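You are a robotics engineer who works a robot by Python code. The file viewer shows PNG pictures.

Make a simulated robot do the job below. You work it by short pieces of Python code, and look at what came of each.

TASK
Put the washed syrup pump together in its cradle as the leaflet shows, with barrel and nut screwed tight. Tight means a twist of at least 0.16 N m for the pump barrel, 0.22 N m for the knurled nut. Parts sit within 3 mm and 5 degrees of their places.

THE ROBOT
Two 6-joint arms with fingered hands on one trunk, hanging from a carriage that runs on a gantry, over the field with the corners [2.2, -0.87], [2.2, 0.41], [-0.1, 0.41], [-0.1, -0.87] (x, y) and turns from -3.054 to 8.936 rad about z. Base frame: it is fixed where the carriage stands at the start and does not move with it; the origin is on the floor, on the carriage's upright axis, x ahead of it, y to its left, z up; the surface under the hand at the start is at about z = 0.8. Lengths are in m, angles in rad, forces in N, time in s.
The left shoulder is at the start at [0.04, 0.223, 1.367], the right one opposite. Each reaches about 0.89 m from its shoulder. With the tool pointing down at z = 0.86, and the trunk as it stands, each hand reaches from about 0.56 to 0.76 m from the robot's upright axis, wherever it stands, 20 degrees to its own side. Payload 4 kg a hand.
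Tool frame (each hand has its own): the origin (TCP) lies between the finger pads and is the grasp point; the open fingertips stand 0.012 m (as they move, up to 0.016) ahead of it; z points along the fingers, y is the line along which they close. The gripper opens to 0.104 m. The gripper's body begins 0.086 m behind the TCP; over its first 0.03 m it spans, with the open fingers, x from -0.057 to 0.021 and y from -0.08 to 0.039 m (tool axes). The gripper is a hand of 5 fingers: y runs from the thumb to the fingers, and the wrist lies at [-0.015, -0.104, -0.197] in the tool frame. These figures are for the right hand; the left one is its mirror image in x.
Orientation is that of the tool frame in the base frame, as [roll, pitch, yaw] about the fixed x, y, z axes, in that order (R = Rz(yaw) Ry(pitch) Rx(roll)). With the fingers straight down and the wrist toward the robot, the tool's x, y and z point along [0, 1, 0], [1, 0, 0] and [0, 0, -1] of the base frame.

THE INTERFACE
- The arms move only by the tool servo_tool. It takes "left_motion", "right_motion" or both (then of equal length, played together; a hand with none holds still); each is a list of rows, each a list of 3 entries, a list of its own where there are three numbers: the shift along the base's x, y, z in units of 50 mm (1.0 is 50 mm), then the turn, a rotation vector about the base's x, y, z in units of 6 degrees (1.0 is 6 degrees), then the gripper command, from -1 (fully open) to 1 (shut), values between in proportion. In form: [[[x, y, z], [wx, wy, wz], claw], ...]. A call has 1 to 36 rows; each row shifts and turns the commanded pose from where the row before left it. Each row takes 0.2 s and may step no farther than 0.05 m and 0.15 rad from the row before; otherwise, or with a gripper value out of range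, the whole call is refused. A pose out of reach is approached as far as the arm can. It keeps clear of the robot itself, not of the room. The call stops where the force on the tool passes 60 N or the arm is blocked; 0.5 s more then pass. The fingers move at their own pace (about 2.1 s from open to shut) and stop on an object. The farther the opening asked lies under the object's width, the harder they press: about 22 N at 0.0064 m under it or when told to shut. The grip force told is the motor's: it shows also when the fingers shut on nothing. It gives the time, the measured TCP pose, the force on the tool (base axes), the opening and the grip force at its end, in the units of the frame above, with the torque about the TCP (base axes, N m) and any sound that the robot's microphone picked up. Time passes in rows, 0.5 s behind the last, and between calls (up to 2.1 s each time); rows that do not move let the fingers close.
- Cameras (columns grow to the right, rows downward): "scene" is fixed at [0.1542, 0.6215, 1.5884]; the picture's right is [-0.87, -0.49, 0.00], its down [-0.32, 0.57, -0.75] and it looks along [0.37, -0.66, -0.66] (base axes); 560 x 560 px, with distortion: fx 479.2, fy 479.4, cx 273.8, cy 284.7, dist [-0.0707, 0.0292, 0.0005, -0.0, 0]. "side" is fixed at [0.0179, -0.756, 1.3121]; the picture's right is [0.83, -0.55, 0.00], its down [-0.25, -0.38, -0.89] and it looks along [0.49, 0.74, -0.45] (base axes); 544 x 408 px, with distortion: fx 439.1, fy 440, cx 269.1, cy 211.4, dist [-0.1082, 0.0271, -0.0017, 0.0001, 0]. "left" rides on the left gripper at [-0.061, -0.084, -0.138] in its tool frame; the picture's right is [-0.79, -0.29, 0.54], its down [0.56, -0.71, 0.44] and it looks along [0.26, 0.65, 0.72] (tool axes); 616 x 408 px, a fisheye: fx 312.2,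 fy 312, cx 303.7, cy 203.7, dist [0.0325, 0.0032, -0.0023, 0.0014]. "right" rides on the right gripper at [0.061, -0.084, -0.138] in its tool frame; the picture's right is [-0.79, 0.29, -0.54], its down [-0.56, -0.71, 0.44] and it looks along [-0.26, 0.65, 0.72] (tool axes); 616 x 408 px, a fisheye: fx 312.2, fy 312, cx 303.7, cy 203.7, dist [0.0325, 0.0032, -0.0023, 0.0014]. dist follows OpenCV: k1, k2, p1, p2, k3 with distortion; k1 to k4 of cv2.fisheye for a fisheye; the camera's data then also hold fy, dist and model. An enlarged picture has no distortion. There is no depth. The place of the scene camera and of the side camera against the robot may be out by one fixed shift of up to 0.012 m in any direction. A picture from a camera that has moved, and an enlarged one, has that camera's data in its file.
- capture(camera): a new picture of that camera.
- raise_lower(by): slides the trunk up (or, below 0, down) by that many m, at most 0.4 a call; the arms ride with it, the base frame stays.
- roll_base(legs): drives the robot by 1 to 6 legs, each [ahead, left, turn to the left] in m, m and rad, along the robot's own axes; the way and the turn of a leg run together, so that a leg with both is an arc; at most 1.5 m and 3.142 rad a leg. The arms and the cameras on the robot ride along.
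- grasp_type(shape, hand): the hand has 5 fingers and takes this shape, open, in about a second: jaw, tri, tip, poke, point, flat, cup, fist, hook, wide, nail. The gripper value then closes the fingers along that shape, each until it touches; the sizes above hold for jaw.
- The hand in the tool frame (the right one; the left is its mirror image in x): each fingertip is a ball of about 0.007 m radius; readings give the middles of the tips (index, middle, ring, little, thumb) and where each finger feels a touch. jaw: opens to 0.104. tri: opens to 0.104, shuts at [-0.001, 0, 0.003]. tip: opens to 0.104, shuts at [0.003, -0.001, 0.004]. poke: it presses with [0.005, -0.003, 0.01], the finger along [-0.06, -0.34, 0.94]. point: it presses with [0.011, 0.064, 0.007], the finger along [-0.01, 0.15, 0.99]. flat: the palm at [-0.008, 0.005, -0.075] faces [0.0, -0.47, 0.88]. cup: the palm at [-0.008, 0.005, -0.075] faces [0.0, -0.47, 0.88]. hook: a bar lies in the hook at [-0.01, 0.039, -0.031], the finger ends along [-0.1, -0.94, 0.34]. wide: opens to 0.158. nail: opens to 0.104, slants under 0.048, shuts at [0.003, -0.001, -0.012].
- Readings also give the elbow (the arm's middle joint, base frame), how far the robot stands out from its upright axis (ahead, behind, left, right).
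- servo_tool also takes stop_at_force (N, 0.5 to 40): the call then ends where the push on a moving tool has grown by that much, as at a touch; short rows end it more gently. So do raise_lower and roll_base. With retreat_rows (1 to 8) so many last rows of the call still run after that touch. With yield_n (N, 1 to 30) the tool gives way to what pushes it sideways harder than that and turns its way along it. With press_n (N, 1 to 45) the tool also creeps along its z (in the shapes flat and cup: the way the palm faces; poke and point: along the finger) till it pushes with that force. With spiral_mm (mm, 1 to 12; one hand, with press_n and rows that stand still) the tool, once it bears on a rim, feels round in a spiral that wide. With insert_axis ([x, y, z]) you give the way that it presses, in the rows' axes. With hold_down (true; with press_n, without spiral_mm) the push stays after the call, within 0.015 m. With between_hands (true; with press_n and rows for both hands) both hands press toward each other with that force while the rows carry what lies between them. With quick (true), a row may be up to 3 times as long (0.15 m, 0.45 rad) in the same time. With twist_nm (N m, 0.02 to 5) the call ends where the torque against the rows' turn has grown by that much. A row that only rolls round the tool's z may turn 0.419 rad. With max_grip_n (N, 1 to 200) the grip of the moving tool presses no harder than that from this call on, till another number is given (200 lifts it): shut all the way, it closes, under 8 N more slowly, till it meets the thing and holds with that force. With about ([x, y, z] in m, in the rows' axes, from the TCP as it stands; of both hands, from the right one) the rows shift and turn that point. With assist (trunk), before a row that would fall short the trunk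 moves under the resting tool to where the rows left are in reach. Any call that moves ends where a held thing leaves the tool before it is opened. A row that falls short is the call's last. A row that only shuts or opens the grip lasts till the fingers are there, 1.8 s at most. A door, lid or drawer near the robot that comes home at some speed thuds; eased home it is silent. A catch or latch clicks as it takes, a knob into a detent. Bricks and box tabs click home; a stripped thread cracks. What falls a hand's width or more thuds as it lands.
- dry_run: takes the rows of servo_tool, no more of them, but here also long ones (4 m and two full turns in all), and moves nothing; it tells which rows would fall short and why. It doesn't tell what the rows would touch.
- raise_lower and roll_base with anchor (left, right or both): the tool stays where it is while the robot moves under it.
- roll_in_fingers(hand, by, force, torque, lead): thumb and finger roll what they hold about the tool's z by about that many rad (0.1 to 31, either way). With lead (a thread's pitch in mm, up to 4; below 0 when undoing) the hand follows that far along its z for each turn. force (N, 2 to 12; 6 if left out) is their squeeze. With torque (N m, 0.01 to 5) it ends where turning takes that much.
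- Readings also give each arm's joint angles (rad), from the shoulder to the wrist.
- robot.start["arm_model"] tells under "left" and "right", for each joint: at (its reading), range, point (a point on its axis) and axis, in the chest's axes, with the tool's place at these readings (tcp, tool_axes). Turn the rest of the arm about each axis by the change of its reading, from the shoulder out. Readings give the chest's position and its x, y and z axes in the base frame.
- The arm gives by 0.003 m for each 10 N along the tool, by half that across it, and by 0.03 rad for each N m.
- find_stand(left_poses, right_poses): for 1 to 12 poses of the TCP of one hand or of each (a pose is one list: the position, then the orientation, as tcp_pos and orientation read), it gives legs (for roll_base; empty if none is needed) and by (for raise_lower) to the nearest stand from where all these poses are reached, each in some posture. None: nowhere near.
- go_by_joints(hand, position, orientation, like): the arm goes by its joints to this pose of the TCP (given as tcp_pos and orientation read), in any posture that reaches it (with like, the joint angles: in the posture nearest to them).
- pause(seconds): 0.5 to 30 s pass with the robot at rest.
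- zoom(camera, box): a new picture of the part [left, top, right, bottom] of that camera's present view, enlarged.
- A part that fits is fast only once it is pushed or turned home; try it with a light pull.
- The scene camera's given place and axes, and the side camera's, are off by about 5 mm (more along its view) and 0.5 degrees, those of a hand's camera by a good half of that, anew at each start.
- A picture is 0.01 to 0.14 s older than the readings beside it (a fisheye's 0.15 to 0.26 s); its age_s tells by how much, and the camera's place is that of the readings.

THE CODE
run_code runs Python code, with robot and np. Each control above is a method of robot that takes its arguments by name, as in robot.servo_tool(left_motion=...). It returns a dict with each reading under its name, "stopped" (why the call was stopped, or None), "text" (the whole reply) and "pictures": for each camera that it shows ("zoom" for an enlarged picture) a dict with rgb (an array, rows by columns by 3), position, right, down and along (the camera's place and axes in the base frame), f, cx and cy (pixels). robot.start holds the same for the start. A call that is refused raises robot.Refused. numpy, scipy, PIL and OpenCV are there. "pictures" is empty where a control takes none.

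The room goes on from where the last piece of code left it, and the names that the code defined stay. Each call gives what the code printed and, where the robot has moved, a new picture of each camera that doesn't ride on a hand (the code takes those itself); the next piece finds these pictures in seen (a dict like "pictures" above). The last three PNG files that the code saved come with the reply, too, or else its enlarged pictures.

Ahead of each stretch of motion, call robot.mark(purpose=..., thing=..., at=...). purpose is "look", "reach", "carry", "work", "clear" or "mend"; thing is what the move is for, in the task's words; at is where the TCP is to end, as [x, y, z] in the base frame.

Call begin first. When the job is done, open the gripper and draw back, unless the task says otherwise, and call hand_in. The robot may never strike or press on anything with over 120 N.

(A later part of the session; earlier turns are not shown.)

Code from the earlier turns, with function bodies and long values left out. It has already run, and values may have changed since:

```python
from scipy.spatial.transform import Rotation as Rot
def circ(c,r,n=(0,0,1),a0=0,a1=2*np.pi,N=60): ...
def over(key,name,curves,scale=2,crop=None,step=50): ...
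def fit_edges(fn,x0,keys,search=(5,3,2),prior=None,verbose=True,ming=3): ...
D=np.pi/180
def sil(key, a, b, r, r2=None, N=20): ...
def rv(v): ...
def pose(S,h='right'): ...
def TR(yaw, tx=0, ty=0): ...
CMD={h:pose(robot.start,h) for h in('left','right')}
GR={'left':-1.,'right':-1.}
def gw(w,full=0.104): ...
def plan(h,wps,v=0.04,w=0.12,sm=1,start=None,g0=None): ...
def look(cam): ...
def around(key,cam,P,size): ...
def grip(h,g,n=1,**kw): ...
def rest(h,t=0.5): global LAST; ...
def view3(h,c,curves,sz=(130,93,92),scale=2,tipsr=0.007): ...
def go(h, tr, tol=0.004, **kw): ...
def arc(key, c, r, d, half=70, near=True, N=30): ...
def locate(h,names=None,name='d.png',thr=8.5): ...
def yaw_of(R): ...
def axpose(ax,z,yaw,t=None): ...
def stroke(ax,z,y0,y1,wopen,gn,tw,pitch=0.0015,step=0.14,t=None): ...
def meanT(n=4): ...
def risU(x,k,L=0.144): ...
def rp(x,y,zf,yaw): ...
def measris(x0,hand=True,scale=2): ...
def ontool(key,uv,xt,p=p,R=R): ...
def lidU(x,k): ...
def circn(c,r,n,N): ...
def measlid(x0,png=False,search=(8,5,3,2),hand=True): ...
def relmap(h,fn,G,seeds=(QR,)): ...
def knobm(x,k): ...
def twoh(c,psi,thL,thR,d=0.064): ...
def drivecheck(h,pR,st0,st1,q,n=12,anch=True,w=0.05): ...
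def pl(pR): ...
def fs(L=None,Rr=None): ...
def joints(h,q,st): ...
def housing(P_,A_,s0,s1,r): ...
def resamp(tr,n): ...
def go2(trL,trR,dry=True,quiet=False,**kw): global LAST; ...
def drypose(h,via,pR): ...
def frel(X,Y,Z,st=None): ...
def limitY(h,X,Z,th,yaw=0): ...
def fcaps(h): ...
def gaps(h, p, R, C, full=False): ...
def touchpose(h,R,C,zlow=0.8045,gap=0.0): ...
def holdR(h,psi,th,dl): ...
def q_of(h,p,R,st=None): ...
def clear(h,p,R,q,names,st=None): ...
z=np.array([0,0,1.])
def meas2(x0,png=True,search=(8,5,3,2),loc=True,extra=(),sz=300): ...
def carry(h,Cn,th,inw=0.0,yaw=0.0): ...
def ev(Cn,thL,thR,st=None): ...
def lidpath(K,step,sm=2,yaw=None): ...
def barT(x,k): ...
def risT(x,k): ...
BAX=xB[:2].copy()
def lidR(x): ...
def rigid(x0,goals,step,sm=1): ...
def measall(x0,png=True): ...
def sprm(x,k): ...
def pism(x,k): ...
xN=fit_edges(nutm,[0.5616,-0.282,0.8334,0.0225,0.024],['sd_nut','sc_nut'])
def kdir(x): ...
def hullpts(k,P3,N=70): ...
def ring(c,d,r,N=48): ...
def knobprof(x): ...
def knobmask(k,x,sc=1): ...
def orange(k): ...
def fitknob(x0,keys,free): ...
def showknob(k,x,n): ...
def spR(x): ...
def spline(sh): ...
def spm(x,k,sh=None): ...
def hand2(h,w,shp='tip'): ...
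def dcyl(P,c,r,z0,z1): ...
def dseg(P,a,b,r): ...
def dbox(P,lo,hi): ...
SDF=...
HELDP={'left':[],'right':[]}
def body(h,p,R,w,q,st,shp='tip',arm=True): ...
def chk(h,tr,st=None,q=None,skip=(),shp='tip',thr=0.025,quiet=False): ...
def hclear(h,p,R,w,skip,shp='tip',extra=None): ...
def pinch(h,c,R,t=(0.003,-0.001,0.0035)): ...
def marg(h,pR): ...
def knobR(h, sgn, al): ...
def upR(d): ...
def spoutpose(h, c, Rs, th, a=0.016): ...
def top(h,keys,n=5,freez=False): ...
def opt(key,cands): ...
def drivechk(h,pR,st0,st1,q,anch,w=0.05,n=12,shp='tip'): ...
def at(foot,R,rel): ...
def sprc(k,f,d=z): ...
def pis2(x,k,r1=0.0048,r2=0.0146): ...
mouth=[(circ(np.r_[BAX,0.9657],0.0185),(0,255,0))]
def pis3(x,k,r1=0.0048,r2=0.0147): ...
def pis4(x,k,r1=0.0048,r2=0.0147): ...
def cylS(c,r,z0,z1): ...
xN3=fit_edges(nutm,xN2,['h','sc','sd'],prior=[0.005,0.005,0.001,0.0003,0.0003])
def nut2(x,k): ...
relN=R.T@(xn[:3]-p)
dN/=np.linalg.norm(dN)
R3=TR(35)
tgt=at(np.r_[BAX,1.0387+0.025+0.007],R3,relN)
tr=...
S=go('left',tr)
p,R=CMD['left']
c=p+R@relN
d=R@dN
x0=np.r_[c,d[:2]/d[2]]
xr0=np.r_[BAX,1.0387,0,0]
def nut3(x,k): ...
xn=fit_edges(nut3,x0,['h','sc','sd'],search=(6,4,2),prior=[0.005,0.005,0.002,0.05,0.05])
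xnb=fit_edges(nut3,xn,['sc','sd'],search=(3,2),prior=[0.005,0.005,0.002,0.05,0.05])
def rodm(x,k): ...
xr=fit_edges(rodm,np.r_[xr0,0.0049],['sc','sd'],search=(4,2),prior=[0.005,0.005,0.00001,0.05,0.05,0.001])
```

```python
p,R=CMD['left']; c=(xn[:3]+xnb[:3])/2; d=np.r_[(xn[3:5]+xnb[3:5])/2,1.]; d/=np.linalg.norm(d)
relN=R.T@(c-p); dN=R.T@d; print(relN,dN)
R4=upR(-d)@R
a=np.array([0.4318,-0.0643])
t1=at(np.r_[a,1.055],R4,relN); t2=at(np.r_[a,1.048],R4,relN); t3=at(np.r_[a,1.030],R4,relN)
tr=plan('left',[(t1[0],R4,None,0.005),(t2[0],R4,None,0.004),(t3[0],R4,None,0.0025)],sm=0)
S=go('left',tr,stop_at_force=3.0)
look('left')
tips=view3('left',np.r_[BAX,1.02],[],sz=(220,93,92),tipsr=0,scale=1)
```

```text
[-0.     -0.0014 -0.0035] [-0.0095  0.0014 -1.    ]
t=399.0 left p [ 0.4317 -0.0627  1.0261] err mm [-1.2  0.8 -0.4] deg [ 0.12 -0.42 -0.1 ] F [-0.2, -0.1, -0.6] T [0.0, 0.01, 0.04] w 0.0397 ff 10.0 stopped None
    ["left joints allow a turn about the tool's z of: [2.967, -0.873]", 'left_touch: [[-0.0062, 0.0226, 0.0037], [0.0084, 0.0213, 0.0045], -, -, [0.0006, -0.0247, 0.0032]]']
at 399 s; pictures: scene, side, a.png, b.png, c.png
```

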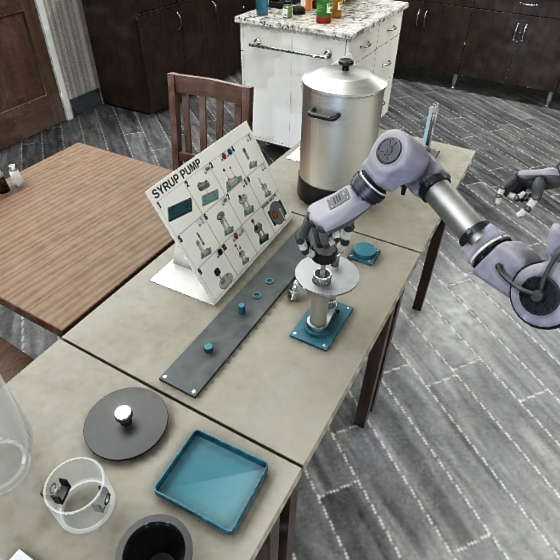

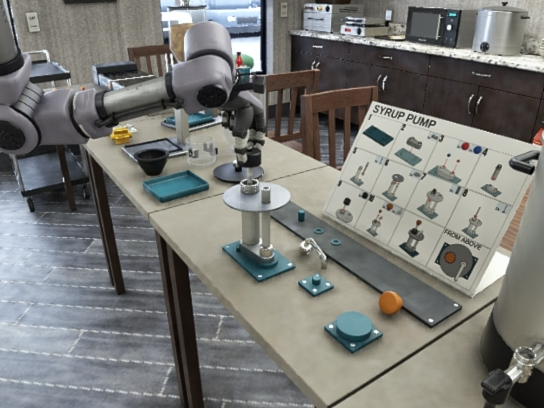

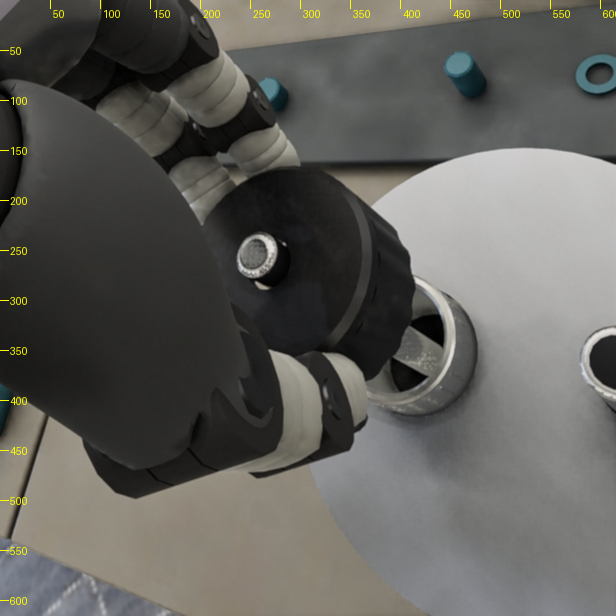

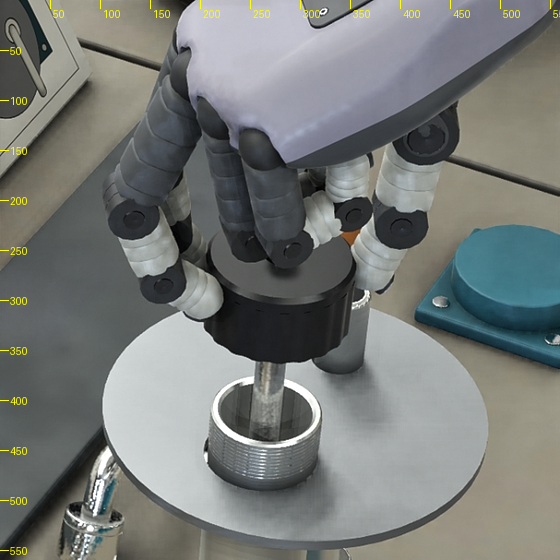

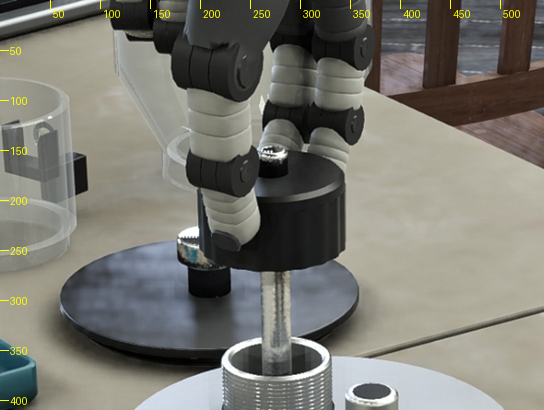

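```python
tA=np.array([0.0,-0.0012,-0.0035])   # nut's top centre in the tool frame
def axL(zt,yaw,ax=None): 
    R=TR(yaw); return np.r_[BAX if ax is None else ax,zt]-R@tA,R
def swingL(z1,yaw1,g=None,step=0.14,ease=1,lift=0,ax=None,start=None,g0=None):
    p,R=start or CMD['left']; y0=yaw_of(R); n=max(2,int(np.ceil(abs(yaw1-y0)*D/step))); zt0=(p+R@tA)[2]; p0,R0_=axL(zt0,y0,ax); dp=p-p0; dr=Rot.from_matrix(R@R0_.T).as_rotvec()
    f=np.linspace(0,1,n+1)
    for k in range(ease): f=np.r_[f[0],f,f[-1]]; f=(f[1:]+f[:-1])/2
    tr=[]; g0=GR['left'] if g0 is None else g0
    for x in f:
        a,b=axL(zt0+(z1-zt0)*x+lift*min(1,x*8,(1-x)*5),y0+(yaw1-y0)*x,ax); w=max(0,1-3*x)
        tr.append((a+dp*w,rv(dr*w)@b,g0 if g is None else g))
    return tr
HP=HELDP['left']; HELDP['left']=[]
tr=swingL(0.995,85,g=gw(0.046)); q=chk('left',tr,shp='tri',skip=('rod',))
for zt in (0.972,):
  for y1 in (-60,-90,-110,-125,-140):
    tr=swingL(zt,y1,g=gw(0.046),start=axL(zt,85)); print(y1,end=' '); q2=chk('left',tr,shp='tri',q=q)
    for lift in (0,0.008):
        tr=swingL(zt,85,g=gw(0.056),start=axL(zt,y1),lift=lift); print('    back',lift,end=' '); chk('left',tr,shp='tri',q=q2,skip=('rod','barrel','lid'))
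for y1 in (85,95,105,115,125):
    tr=swingL(0.972,y1,g=gw(0.056),start=axL(0.972,85)); print(y1,end=' '); q2=chk('left',tr,shp='tri',q=q)
HELDP['left']=HP
```

```text
left rows 8 margin 0.08 sv 0.087 ikerr 0.0000 dq 0.10 q [ 0.08  0.19  0.    1.67 -0.45 -1.93  1.77] {'barrel': (0.0177, 'th2', 8), 'riser': (0.0173, 'th2', 8)}
-60 left rows 20 margin 0.14 sv 0.074 ikerr 0.0000 dq 0.21 q [-0.37  0.94  0.    1.86  1.19 -0.8  -0.53] {'lid': (0.0103, 'ix2', 20), 'barrel': (0.0032, 'th2', 0), 'riser': (0.006, 'th1', 0), 'rod': (0.0002, 'palm1', 20)}
    back 0 left rows 20 margin 0.14 sv 0.074 ikerr 0.0000 dq 0.21 q [ 0.07  0.18  0.    1.61 -0.45 -1.87  1.8 ] {'riser': (0.0041, 'th1', 20)}
    back 0.008 left rows 20 margin 0.14 sv 0.074 ikerr 0.0000 dq 0.23 q [ 0.07  0.18  0.    1.61 -0.45 -1.87  1.8 ] {'riser': (0.0041, 'th1', 20)}
-90 left rows 23 margin 0.14 sv 0.074 ikerr 0.0000 dq 0.22 q [-0.14  0.89  0.    1.67  1.47 -1.2  -1.19] {'lid': (0.0103, 'ix2', 23), 'barrel': (0.0032, 'th2', 0), 'riser': (0.0034, 'ix1', 21), 'rod': (0.0002, 'palm1', 23)}
    back 0 left rows 23 margin 0.14 sv 0.074 ikerr 0.0000 dq 0.22 q [ 0.07  0.18  0.    1.61 -0.45 -1.87  1.8 ] {'riser': (-0.0002, 'ix1', 2)}
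    back 0.008 left rows 23 margin 0.14 sv 0.072 ikerr 0.0000 dq 0.22 q [ 0.07  0.18  0.    1.61 -0.45 -1.87  1.8 ] {'riser': (0.0015, 'md1', 0)}
-110 left rows 26 margin 0.14 sv 0.074 ikerr 0.0000 dq 0.22 q [ 0.02  0.79  0.    1.55  1.44 -1.53 -1.51] {'lid': (0.0103, 'ix2', 26), 'barrel': (0.0032, 'th2', 0), 'riser': (0.0005, 'md1', 25), 'rod': (0.0002, 'palm1', 26)}
    back 0 left rows 26 margin 0.14 sv 0.074 ikerr 0.0000 dq 0.22 q [ 0.07  0.18  0.    1.61 -0.45 -1.87  1.8 ] {'riser': (-0.003, 'md1', 1)}
    back 0.008 left rows 26 margin 0.14 sv 0.072 ikerr 0.0000 dq 0.22 q [ 0.07  0.18  0.    1.61 -0.45 -1.87  1.8 ] {'riser': (-0.0023, 'md1', 1)}
-125 left rows 28 margin 0.14 sv 0.074 ikerr 0.0000 dq 0.21 q [ 0.13  0.71  0.    1.46  1.34 -1.76 -1.73] {'lid': (0.0103, 'ix2', 28), 'barrel': (0.0032, 'th2', 0), 'riser': (0.0004, 'md1', 25), 'rod': (0.0002, 'palm1', 28)}
    back 0 left rows 28 margin 0.14 sv 0.074 ikerr 0.0000 dq 0.21 q [ 0.07  0.18  0.    1.61 -0.45 -1.87  1.8 ] {'riser': (-0.003, 'md1', 3)}
    back 0.008 left rows 28 margin 0.14 sv 0.072 ikerr 0.0000 dq 0.22 q [ 0.07  0.18  0.    1.61 -0.45 -1.87  1.8 ] {'riser': (0.001, 'md1', 2)}
-140 left rows 30 margin 0.05 sv 0.074 ikerr 0.0000 dq 0.21 q [ 0.23  0.63  0.    1.4   1.21 -1.95 -1.97] {'lid': (0.0103, 'ix2', 30), 'barrel': (0.0032, 'th2', 0), 'riser': (0.0004, 'md1', 25), 'rod': (0.0002, 'palm1', 30)}
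    back 0 left rows 30 margin 0.05 sv 0.074 ikerr 0.0000 dq 0.21 q [ 0.07  0.18  0.    1.61 -0.45 -1.87  1.8 ] {'riser': (-0.0031, 'md1', 5)}
    back 0.008 left rows 30 margin 0.05 sv 0.072 ikerr 0.0000 dq 0.22 q [ 0.07  0.18  0.    1.61 -0.45 -1.87  1.8 ] {'riser': (0.0025, 'md2', 5)}
85 left rows 3 margin 0.14 sv 0.123 ikerr 0.0000 dq 0.00 q [ 0.07  0.18  0.    1.61 -0.45 -1.87  1.8 ] {'lid': (0.0103, 'md2', 0), 'barrel': (0.0086, 'th2', 0), 'riser': (0.0041, 'th1', 0), 'rod': (0.0002, 'palm1', 3)}
95 left rows 3 margin 0.05 sv 0.123 ikerr 0.0000 dq 0.07 q [ 0.12  0.18  0.    1.55 -0.42 -1.96  1.94] {'lid': (0.0103, 'md2', 0), 'barrel': (0.0086, 'th2', 0), 'riser': (0.0041, 'th1', 1), 'rod': (0.0002, 'palm1', 3)}
105 left rows 4 margin 0.00 sv 0.122 ikerr 0.0106 dq 0.10 q [ 0.17  0.19  0.    1.49 -0.36 -2.01  2.1 ] {'lid': (0.0103, 'md2', 0), 'barrel': (0.0086, 'th2', 0), 'riser': (0.0041, 'th1', 1), 'rod': (0.0002, 'palm1', 4)}
115 left rows 5 margin 0.00 sv 0.119 ikerr 0.0367 dq 0.12 q [ 0.22  0.2   0.    1.44 -0.28 -2.01  2.26] {'lid': (0.0103, 'md2', 0), 'barrel': (0.0086, 'th2', 0), 'riser': (0.0041, 'th1', 1), 'rod': (0.0002, 'palm1', 5)}
125 left rows 6 margin 0.00 sv 0.115 ikerr 0.0606 dq 0.14 q [ 0.26  0.22  0.    1.39 -0.19 -2.01  2.44] {'lid': (0.0103, 'md2', 0), 'barrel': (0.0086, 'th2', 0), 'riser': (0.0041, 'th1', 1), 'rod': (0.0002, 'palm1', 6)}
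at 399 s; pictures: none, as the robot has not moved
```

```python
tr=swingL(0.996,82,step=0.09)
S=go('left',tr,stop_at_force=4.0)
rest('left'); look('left'); locate('left',name='e.png')
p,R=CMD['left']; c=p+R@relN; d=R@dN; x0=np.r_[c,d[:2]/d[2]]; print(x0)
tips=view3('left',np.r_[BAX,1.0],lambda k:[(c,(255,0,0)) for c in nut3(x0,k)]+mouth,sz=(220,93,92),tipsr=0)
```

```text
t=401.8 left p [ 0.4303 -0.0639  0.9933] err mm [-1.6 -0.3  0.8] deg [ 0.23 -0.26 -0.34] F [0.0, 0.2, -0.3] T [0.03, -0.03, -0.01] w 0.0393 ff 9.7 stopped None
    ["left joints allow a turn about the tool's z of: [3.84, -0.175]", 'left_touch: [[-0.0057, 0.0223, 0.004], [0.009, 0.021, 0.0045], -, -, [0.0001, -0.0253, 0.003]]']
t=402.3 left p [ 0.4302 -0.0639  0.9932] err mm [-1.7 -0.3  0.7] deg [ 0.23 -0.26 -0.34] F [-0.6, 0.8, 0.0] T [0.01, 0.0, -0.02] w 0.0393 ff 9.9 stopped None
    ['left_mean force: [-0.09, -0.01, -0.24]', 'left_touch: [[-0.0065, 0.022, 0.0038], [0.0091, 0.0202, 0.0047], -, -, [0.0004, -0.0241, 0.0028]]']
locate [ 0.432  -0.0638  0.9929] -read [ 1.8  0.1 -0.3] -cmd [ 0.  -0.2  0.4] [('c_pm', 0.4), ('k_pp', 0.2), ('k_mp', 0.2), ('p_pp', 0.5), ('w1', 0.3), ('w2', 0.4)]
[ 0.4318 -0.0652  0.9965  0.0058 -0.0037]
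at 402 s; pictures: scene, side, a.png, b.png, c.png
```

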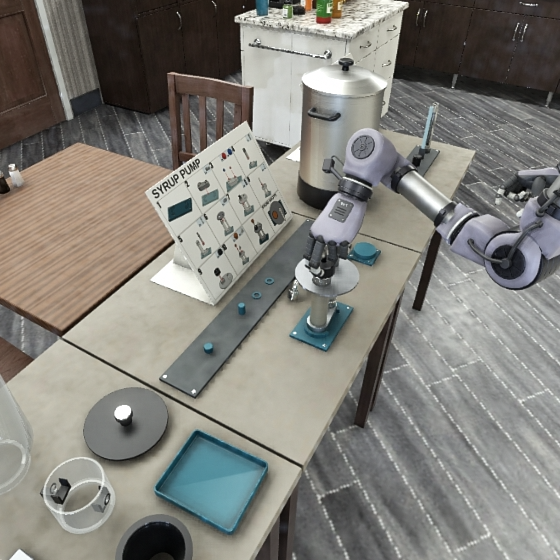

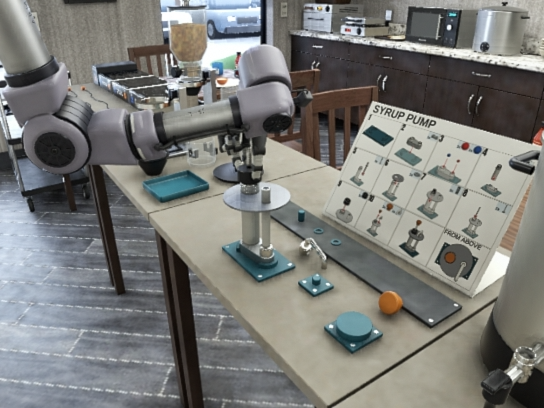

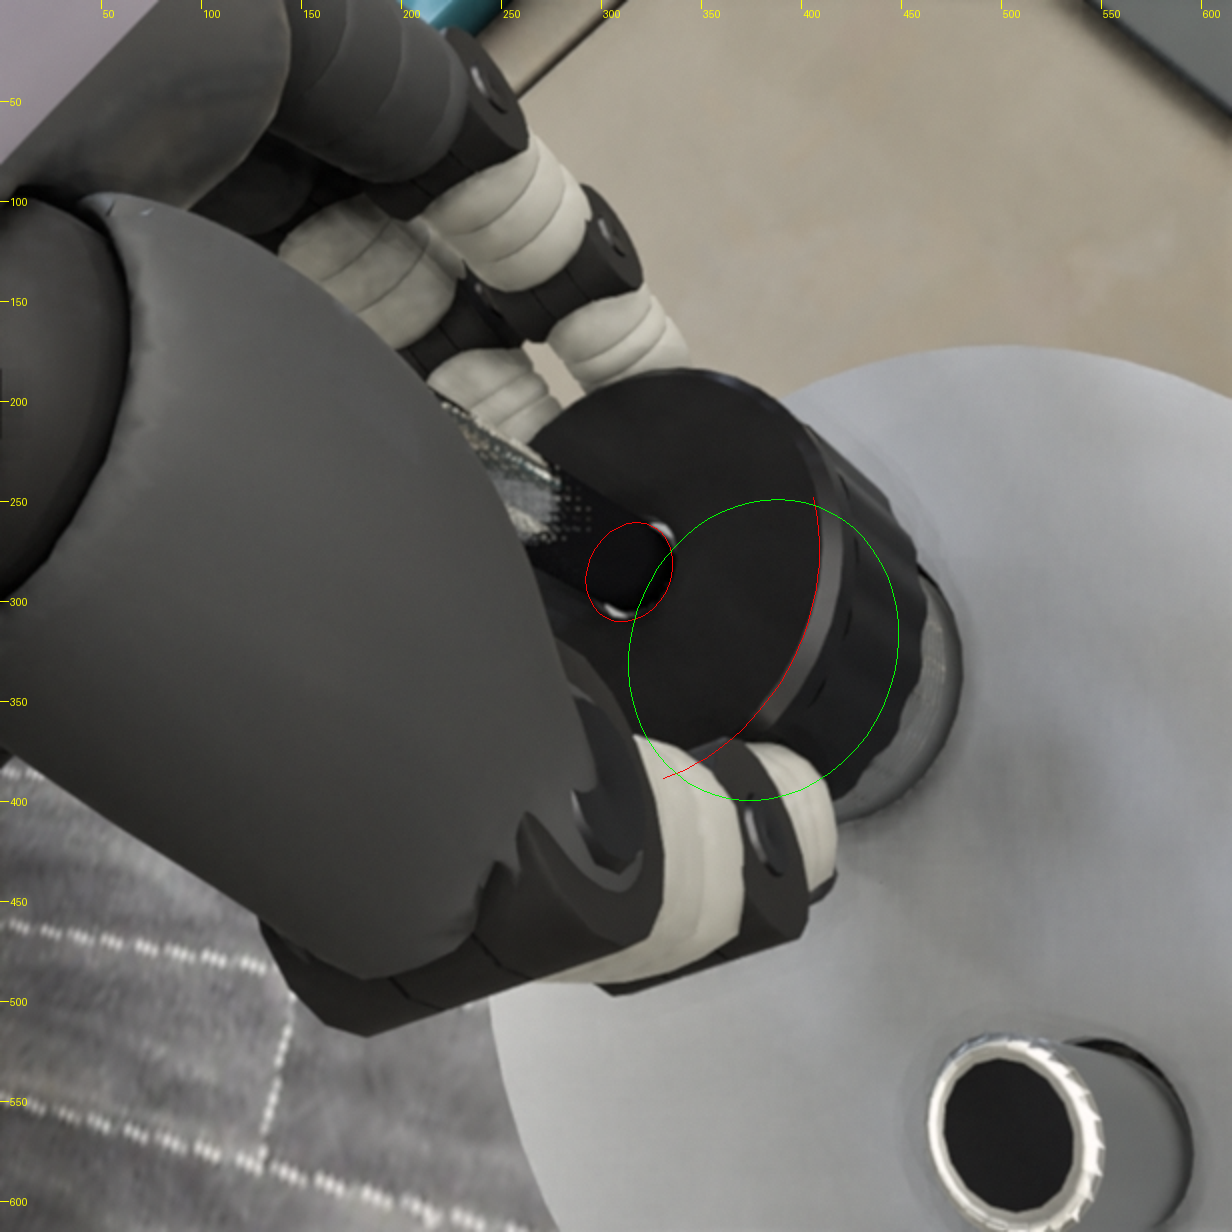

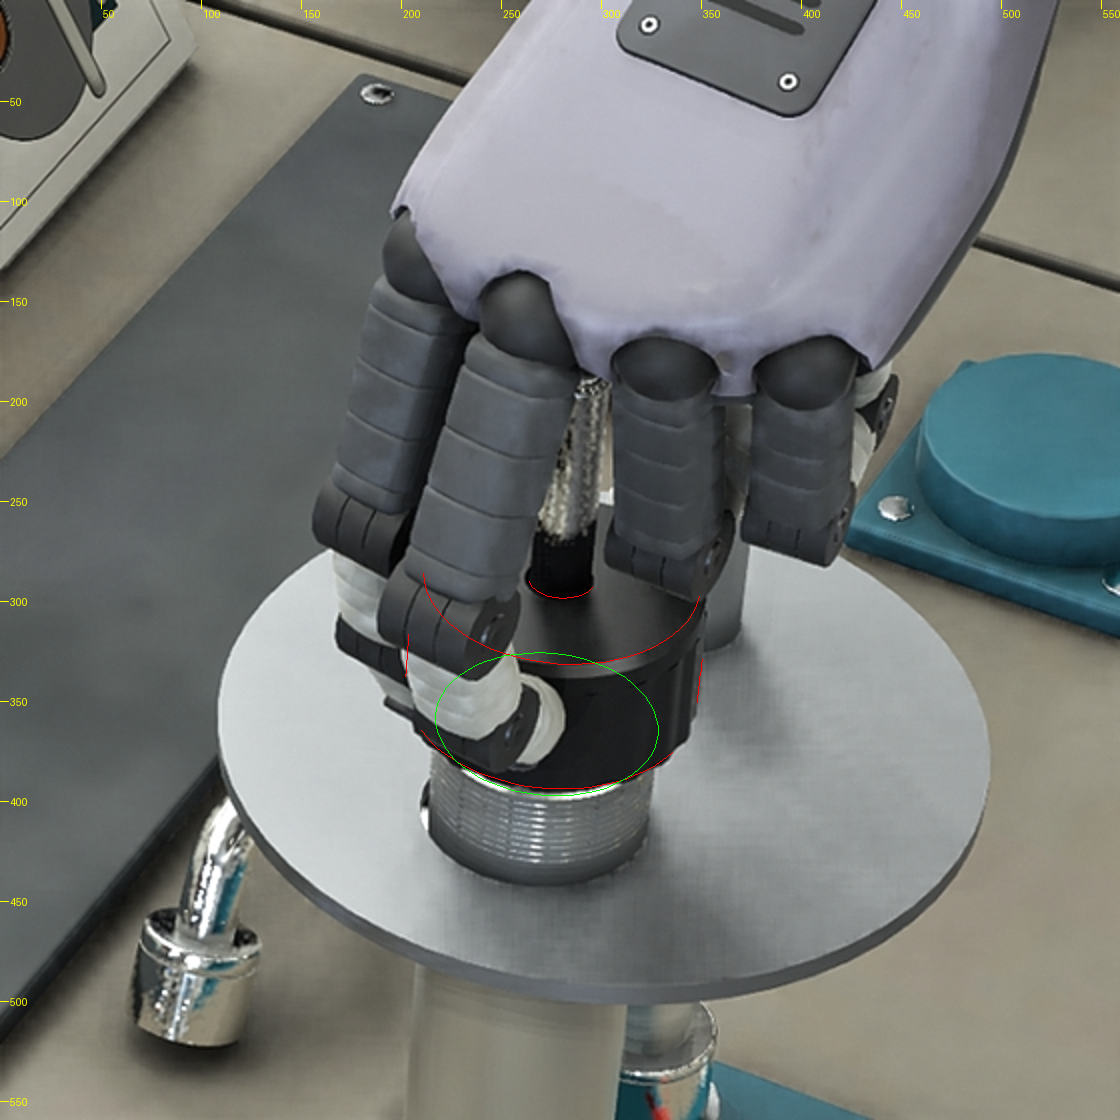

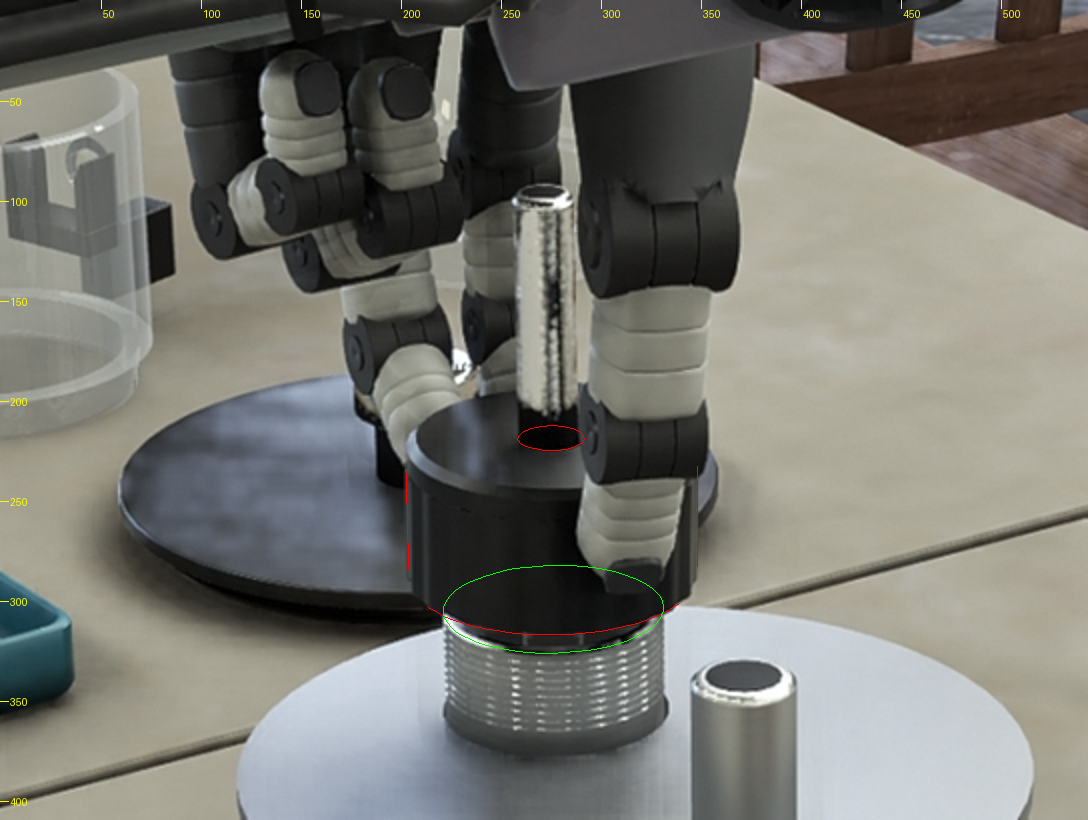

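```python
p,R=CMD['left']
t1=at(np.r_[BAX,0.9935],R,relN); t2=at(np.r_[BAX,0.971],R,relN)
tr=plan('left',[(t1[0],R,None,0.003),(t2[0],R,None,0.002)],sm=0)
S=go('left',tr,stop_at_force=3.0)
print([l for l in S['text'].split('\n') if 'heard' in l])
rest('left'); look('left'); locate('left',name='e.png')
p,R=CMD['left']; c=p+R@relN; d=R@dN; x0=np.r_[c,d[:2]/d[2]]; print(x0)
tips=view3('left',np.r_[BAX,1.0],lambda k:[(c,(255,0,0)) for c in nut3(x0,k)],sz=(220,93,92),tipsr=0)
```

```text
t=405.3 left p [ 0.4313 -0.0634  0.9724] err mm [0. 0. 0.] deg [0. 0. 0.] F [-0.7, -0.6, 1.9] T [0.02, -0.07, 0.01] w 0.0402 ff 10.0 stopped stopped in row 12 (left hand): the force on the tool changed by as much as was asked; the commanded pose now lies on the row's line, as far along as the tool got
    ["left joints allow a turn about the tool's z of: [3.84, -0.175]", "stopped in row 12 (left hand): the force on the tool changed by as much as was asked; the commanded pose now lies on the row's line, as far along as the tool got", 'left_touch: [[-0.0059, 0.0216, 0.0036], [0.0095, 0.021, 0.0026], -, -, [0.0009, -0.0253, 0.0032]]']
[]
t=405.9 left p [ 0.4311 -0.0632  0.9725] err mm [-0.2  0.2  0.1] deg [0. 0. 0.] F [-0.3, -0.9, 0.9] T [-0.01, 0.01, 0.0] w 0.0402 ff 9.6 stopped None
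    ['left_mean force: [0.16, -1.19, 0.35]', 'left_touch: [[-0.0063, 0.0207, 0.0044], [0.0093, 0.0217, 0.003], -, -, [0.0008, -0.0243, 0.0027]]']
locate [ 0.4324 -0.0631  0.9722] -read [ 1.3  0.1 -0.3] -cmd [ 1.1  0.3 -0.2] [('c_pm', 0.6), ('k_pp', 0.6), ('k_mp', 0.4), ('w1', 0.3), ('w2', 0.4)]
[ 0.4322 -0.0645  0.9757  0.005  -0.0031]
at 406 s; pictures: scene, side, a.png, b.png, c.png
```

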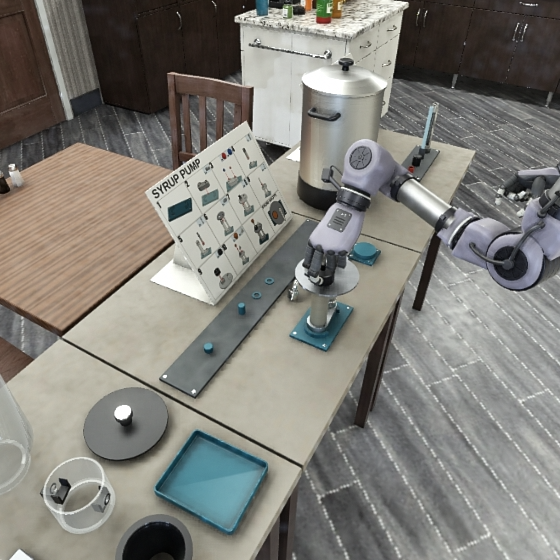

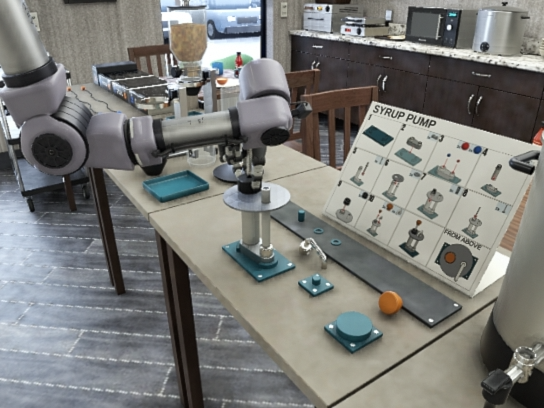

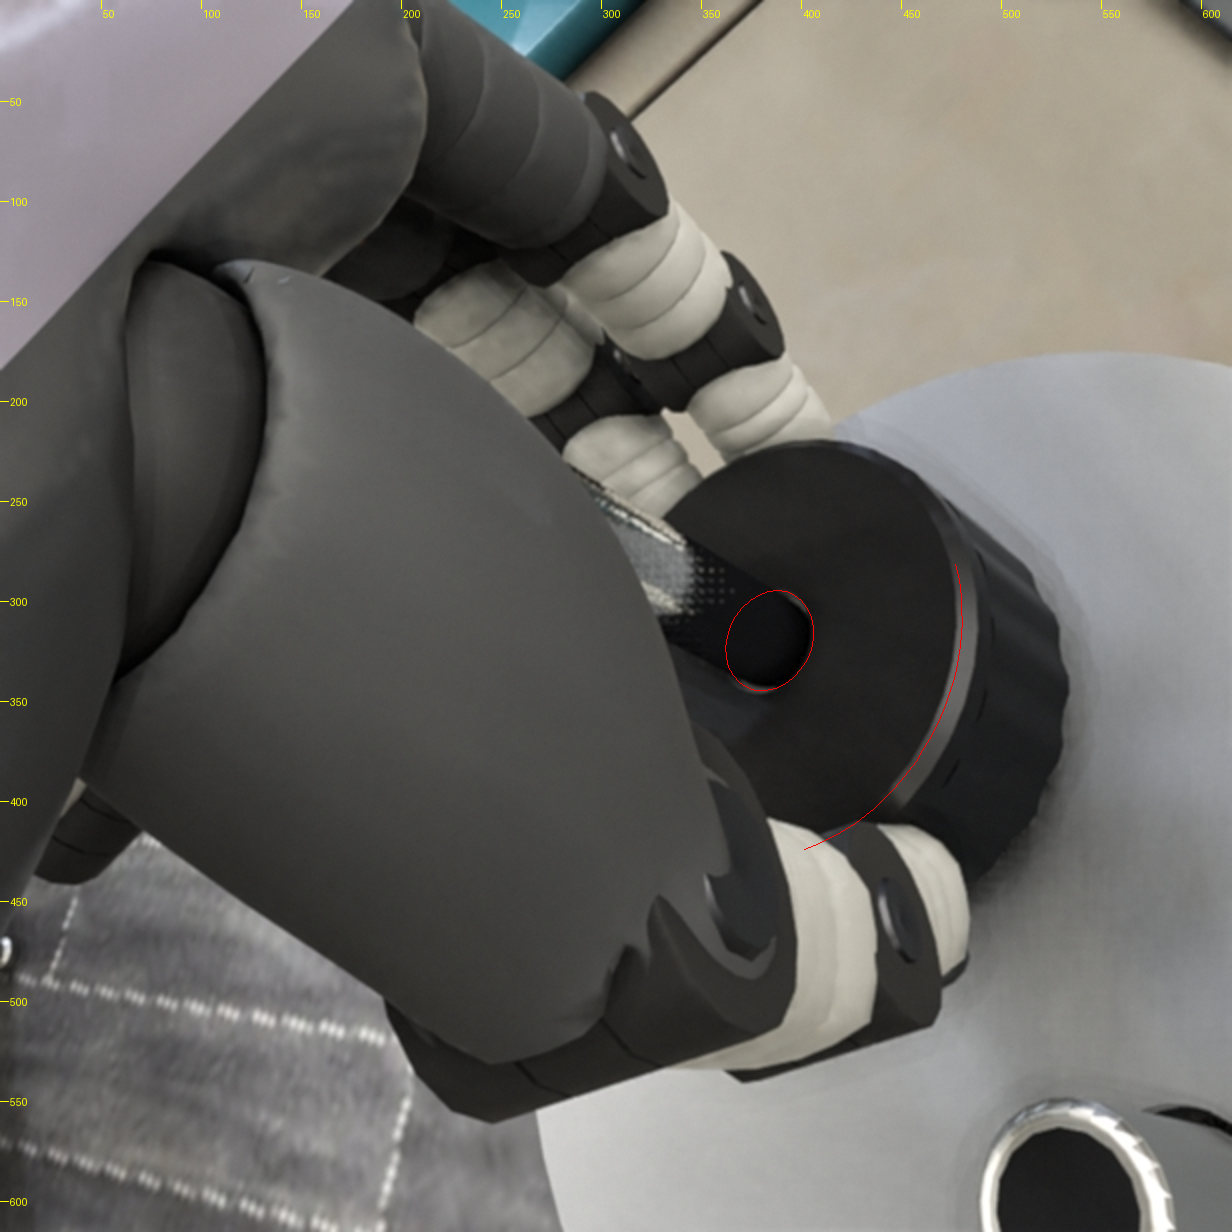

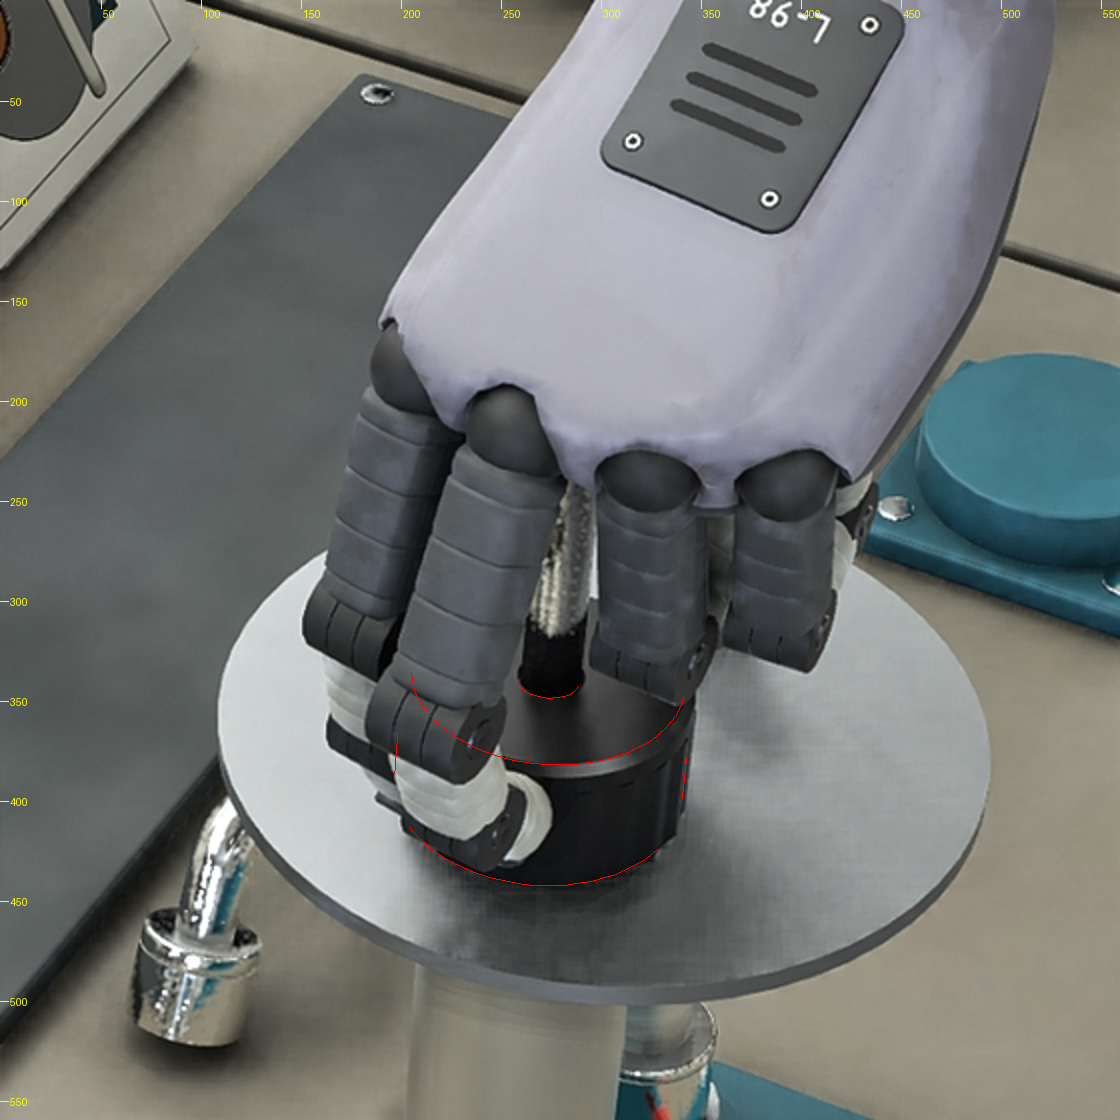

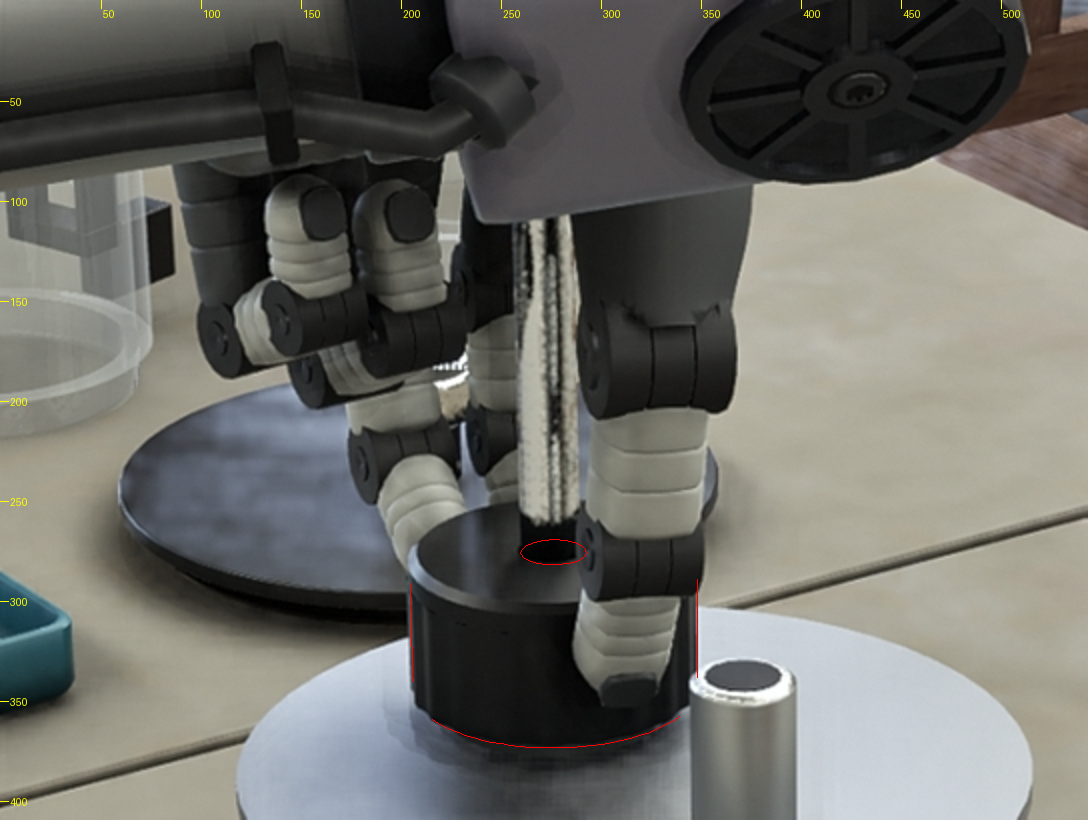

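```python
def ztop(): p,R=CMD['left']; return (p+R@tA)[2]
def heard(S): return [l for l in S['text'].split('\n') if 'heard' in l]
def nut4(x,k):
    c=np.array(x[:3]); d=np.array([x[3],x[4],1.]); d/=np.linalg.norm(d)
    if k=='h': return [arc(k,c,0.0225,d,half=45)]
    return [arc(k,c,0.0225,d,half=70),arc(k,c-d*0.025,0.0238,d,half=60)]+sil(k,c-d*0.005,c-d*0.023,0.0241,N=14)
def nutz(z0,show=True):
    view3('left',np.r_[BAX,0.985],[],sz=(220,93,92),tipsr=0,scale=1)
    x=fit_edges(nut4,np.r_[BAX,z0,0,0],['sc','sd'],search=(4,3,2),prior=[0.0003,0.0003,0.003,0.003,0.003])
    for k,n in zip(['sc','sd'],'bc'): over(k,n+'.png',[(c,(255,0,0)) for c in nut4(x,k)],scale=2)
    return x
x=nutz(0.9757); ZN=[x[2]]
robot.mark(purpose='work',thing='knurled nut',at=[float(BAX[0]),float(BAX[1]),0.969])
tr=swingL(ztop()-0.0011,-62,step=0.13)
S=go('left',tr,twist_nm=0.15); print(heard(S),yaw_of(pose(S,'left')[1]))
rest('left'); look('left'); x=nutz(0.9752); ZN.append(x[2])
```

```text
fit [ 0.4318 -0.0645  0.9758  0.0139  0.0067] med res 0.4 159
t=410.4 left p [ 0.4317 -0.066   0.9712] err mm [-0.6 -0.1  0.1] deg [ 0.03 -0.37  0.02] F [0.4, 0.3, 2.9] T [0.0, -0.01, 0.07] w 0.0404 ff 10.0 stopped None
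    ["left joints allow a turn about the tool's z of: [1.396, -2.793]", 'left_touch: [[-0.0061, 0.0207, 0.004], [0.0091, 0.0209, 0.0035], -, -, [-0.0004, -0.0248, 0.0031]]']
[] -61.98325510340259
t=410.9 left p [ 0.4317 -0.0659  0.9712] err mm [-0.6 -0.   0.1] deg [ 0.03 -0.37  0.02] F [-0.4, -0.5, 3.1] T [0.02, 0.0, 0.06] w 0.0404 ff 10.6 stopped None
    ['left_mean force: [-0.3, -0.22, 3.31]', 'left_touch: [[-0.0064, 0.0213, 0.0043], [0.0095, 0.0211, 0.0032], -, -, [0.0003, -0.0256, 0.0035]]']
fit [ 0.4317 -0.0646  0.9755  0.0032 -0.0002] med res 0.26 169
at 411 s; pictures: scene, side, a.png, b.png, c.png
```

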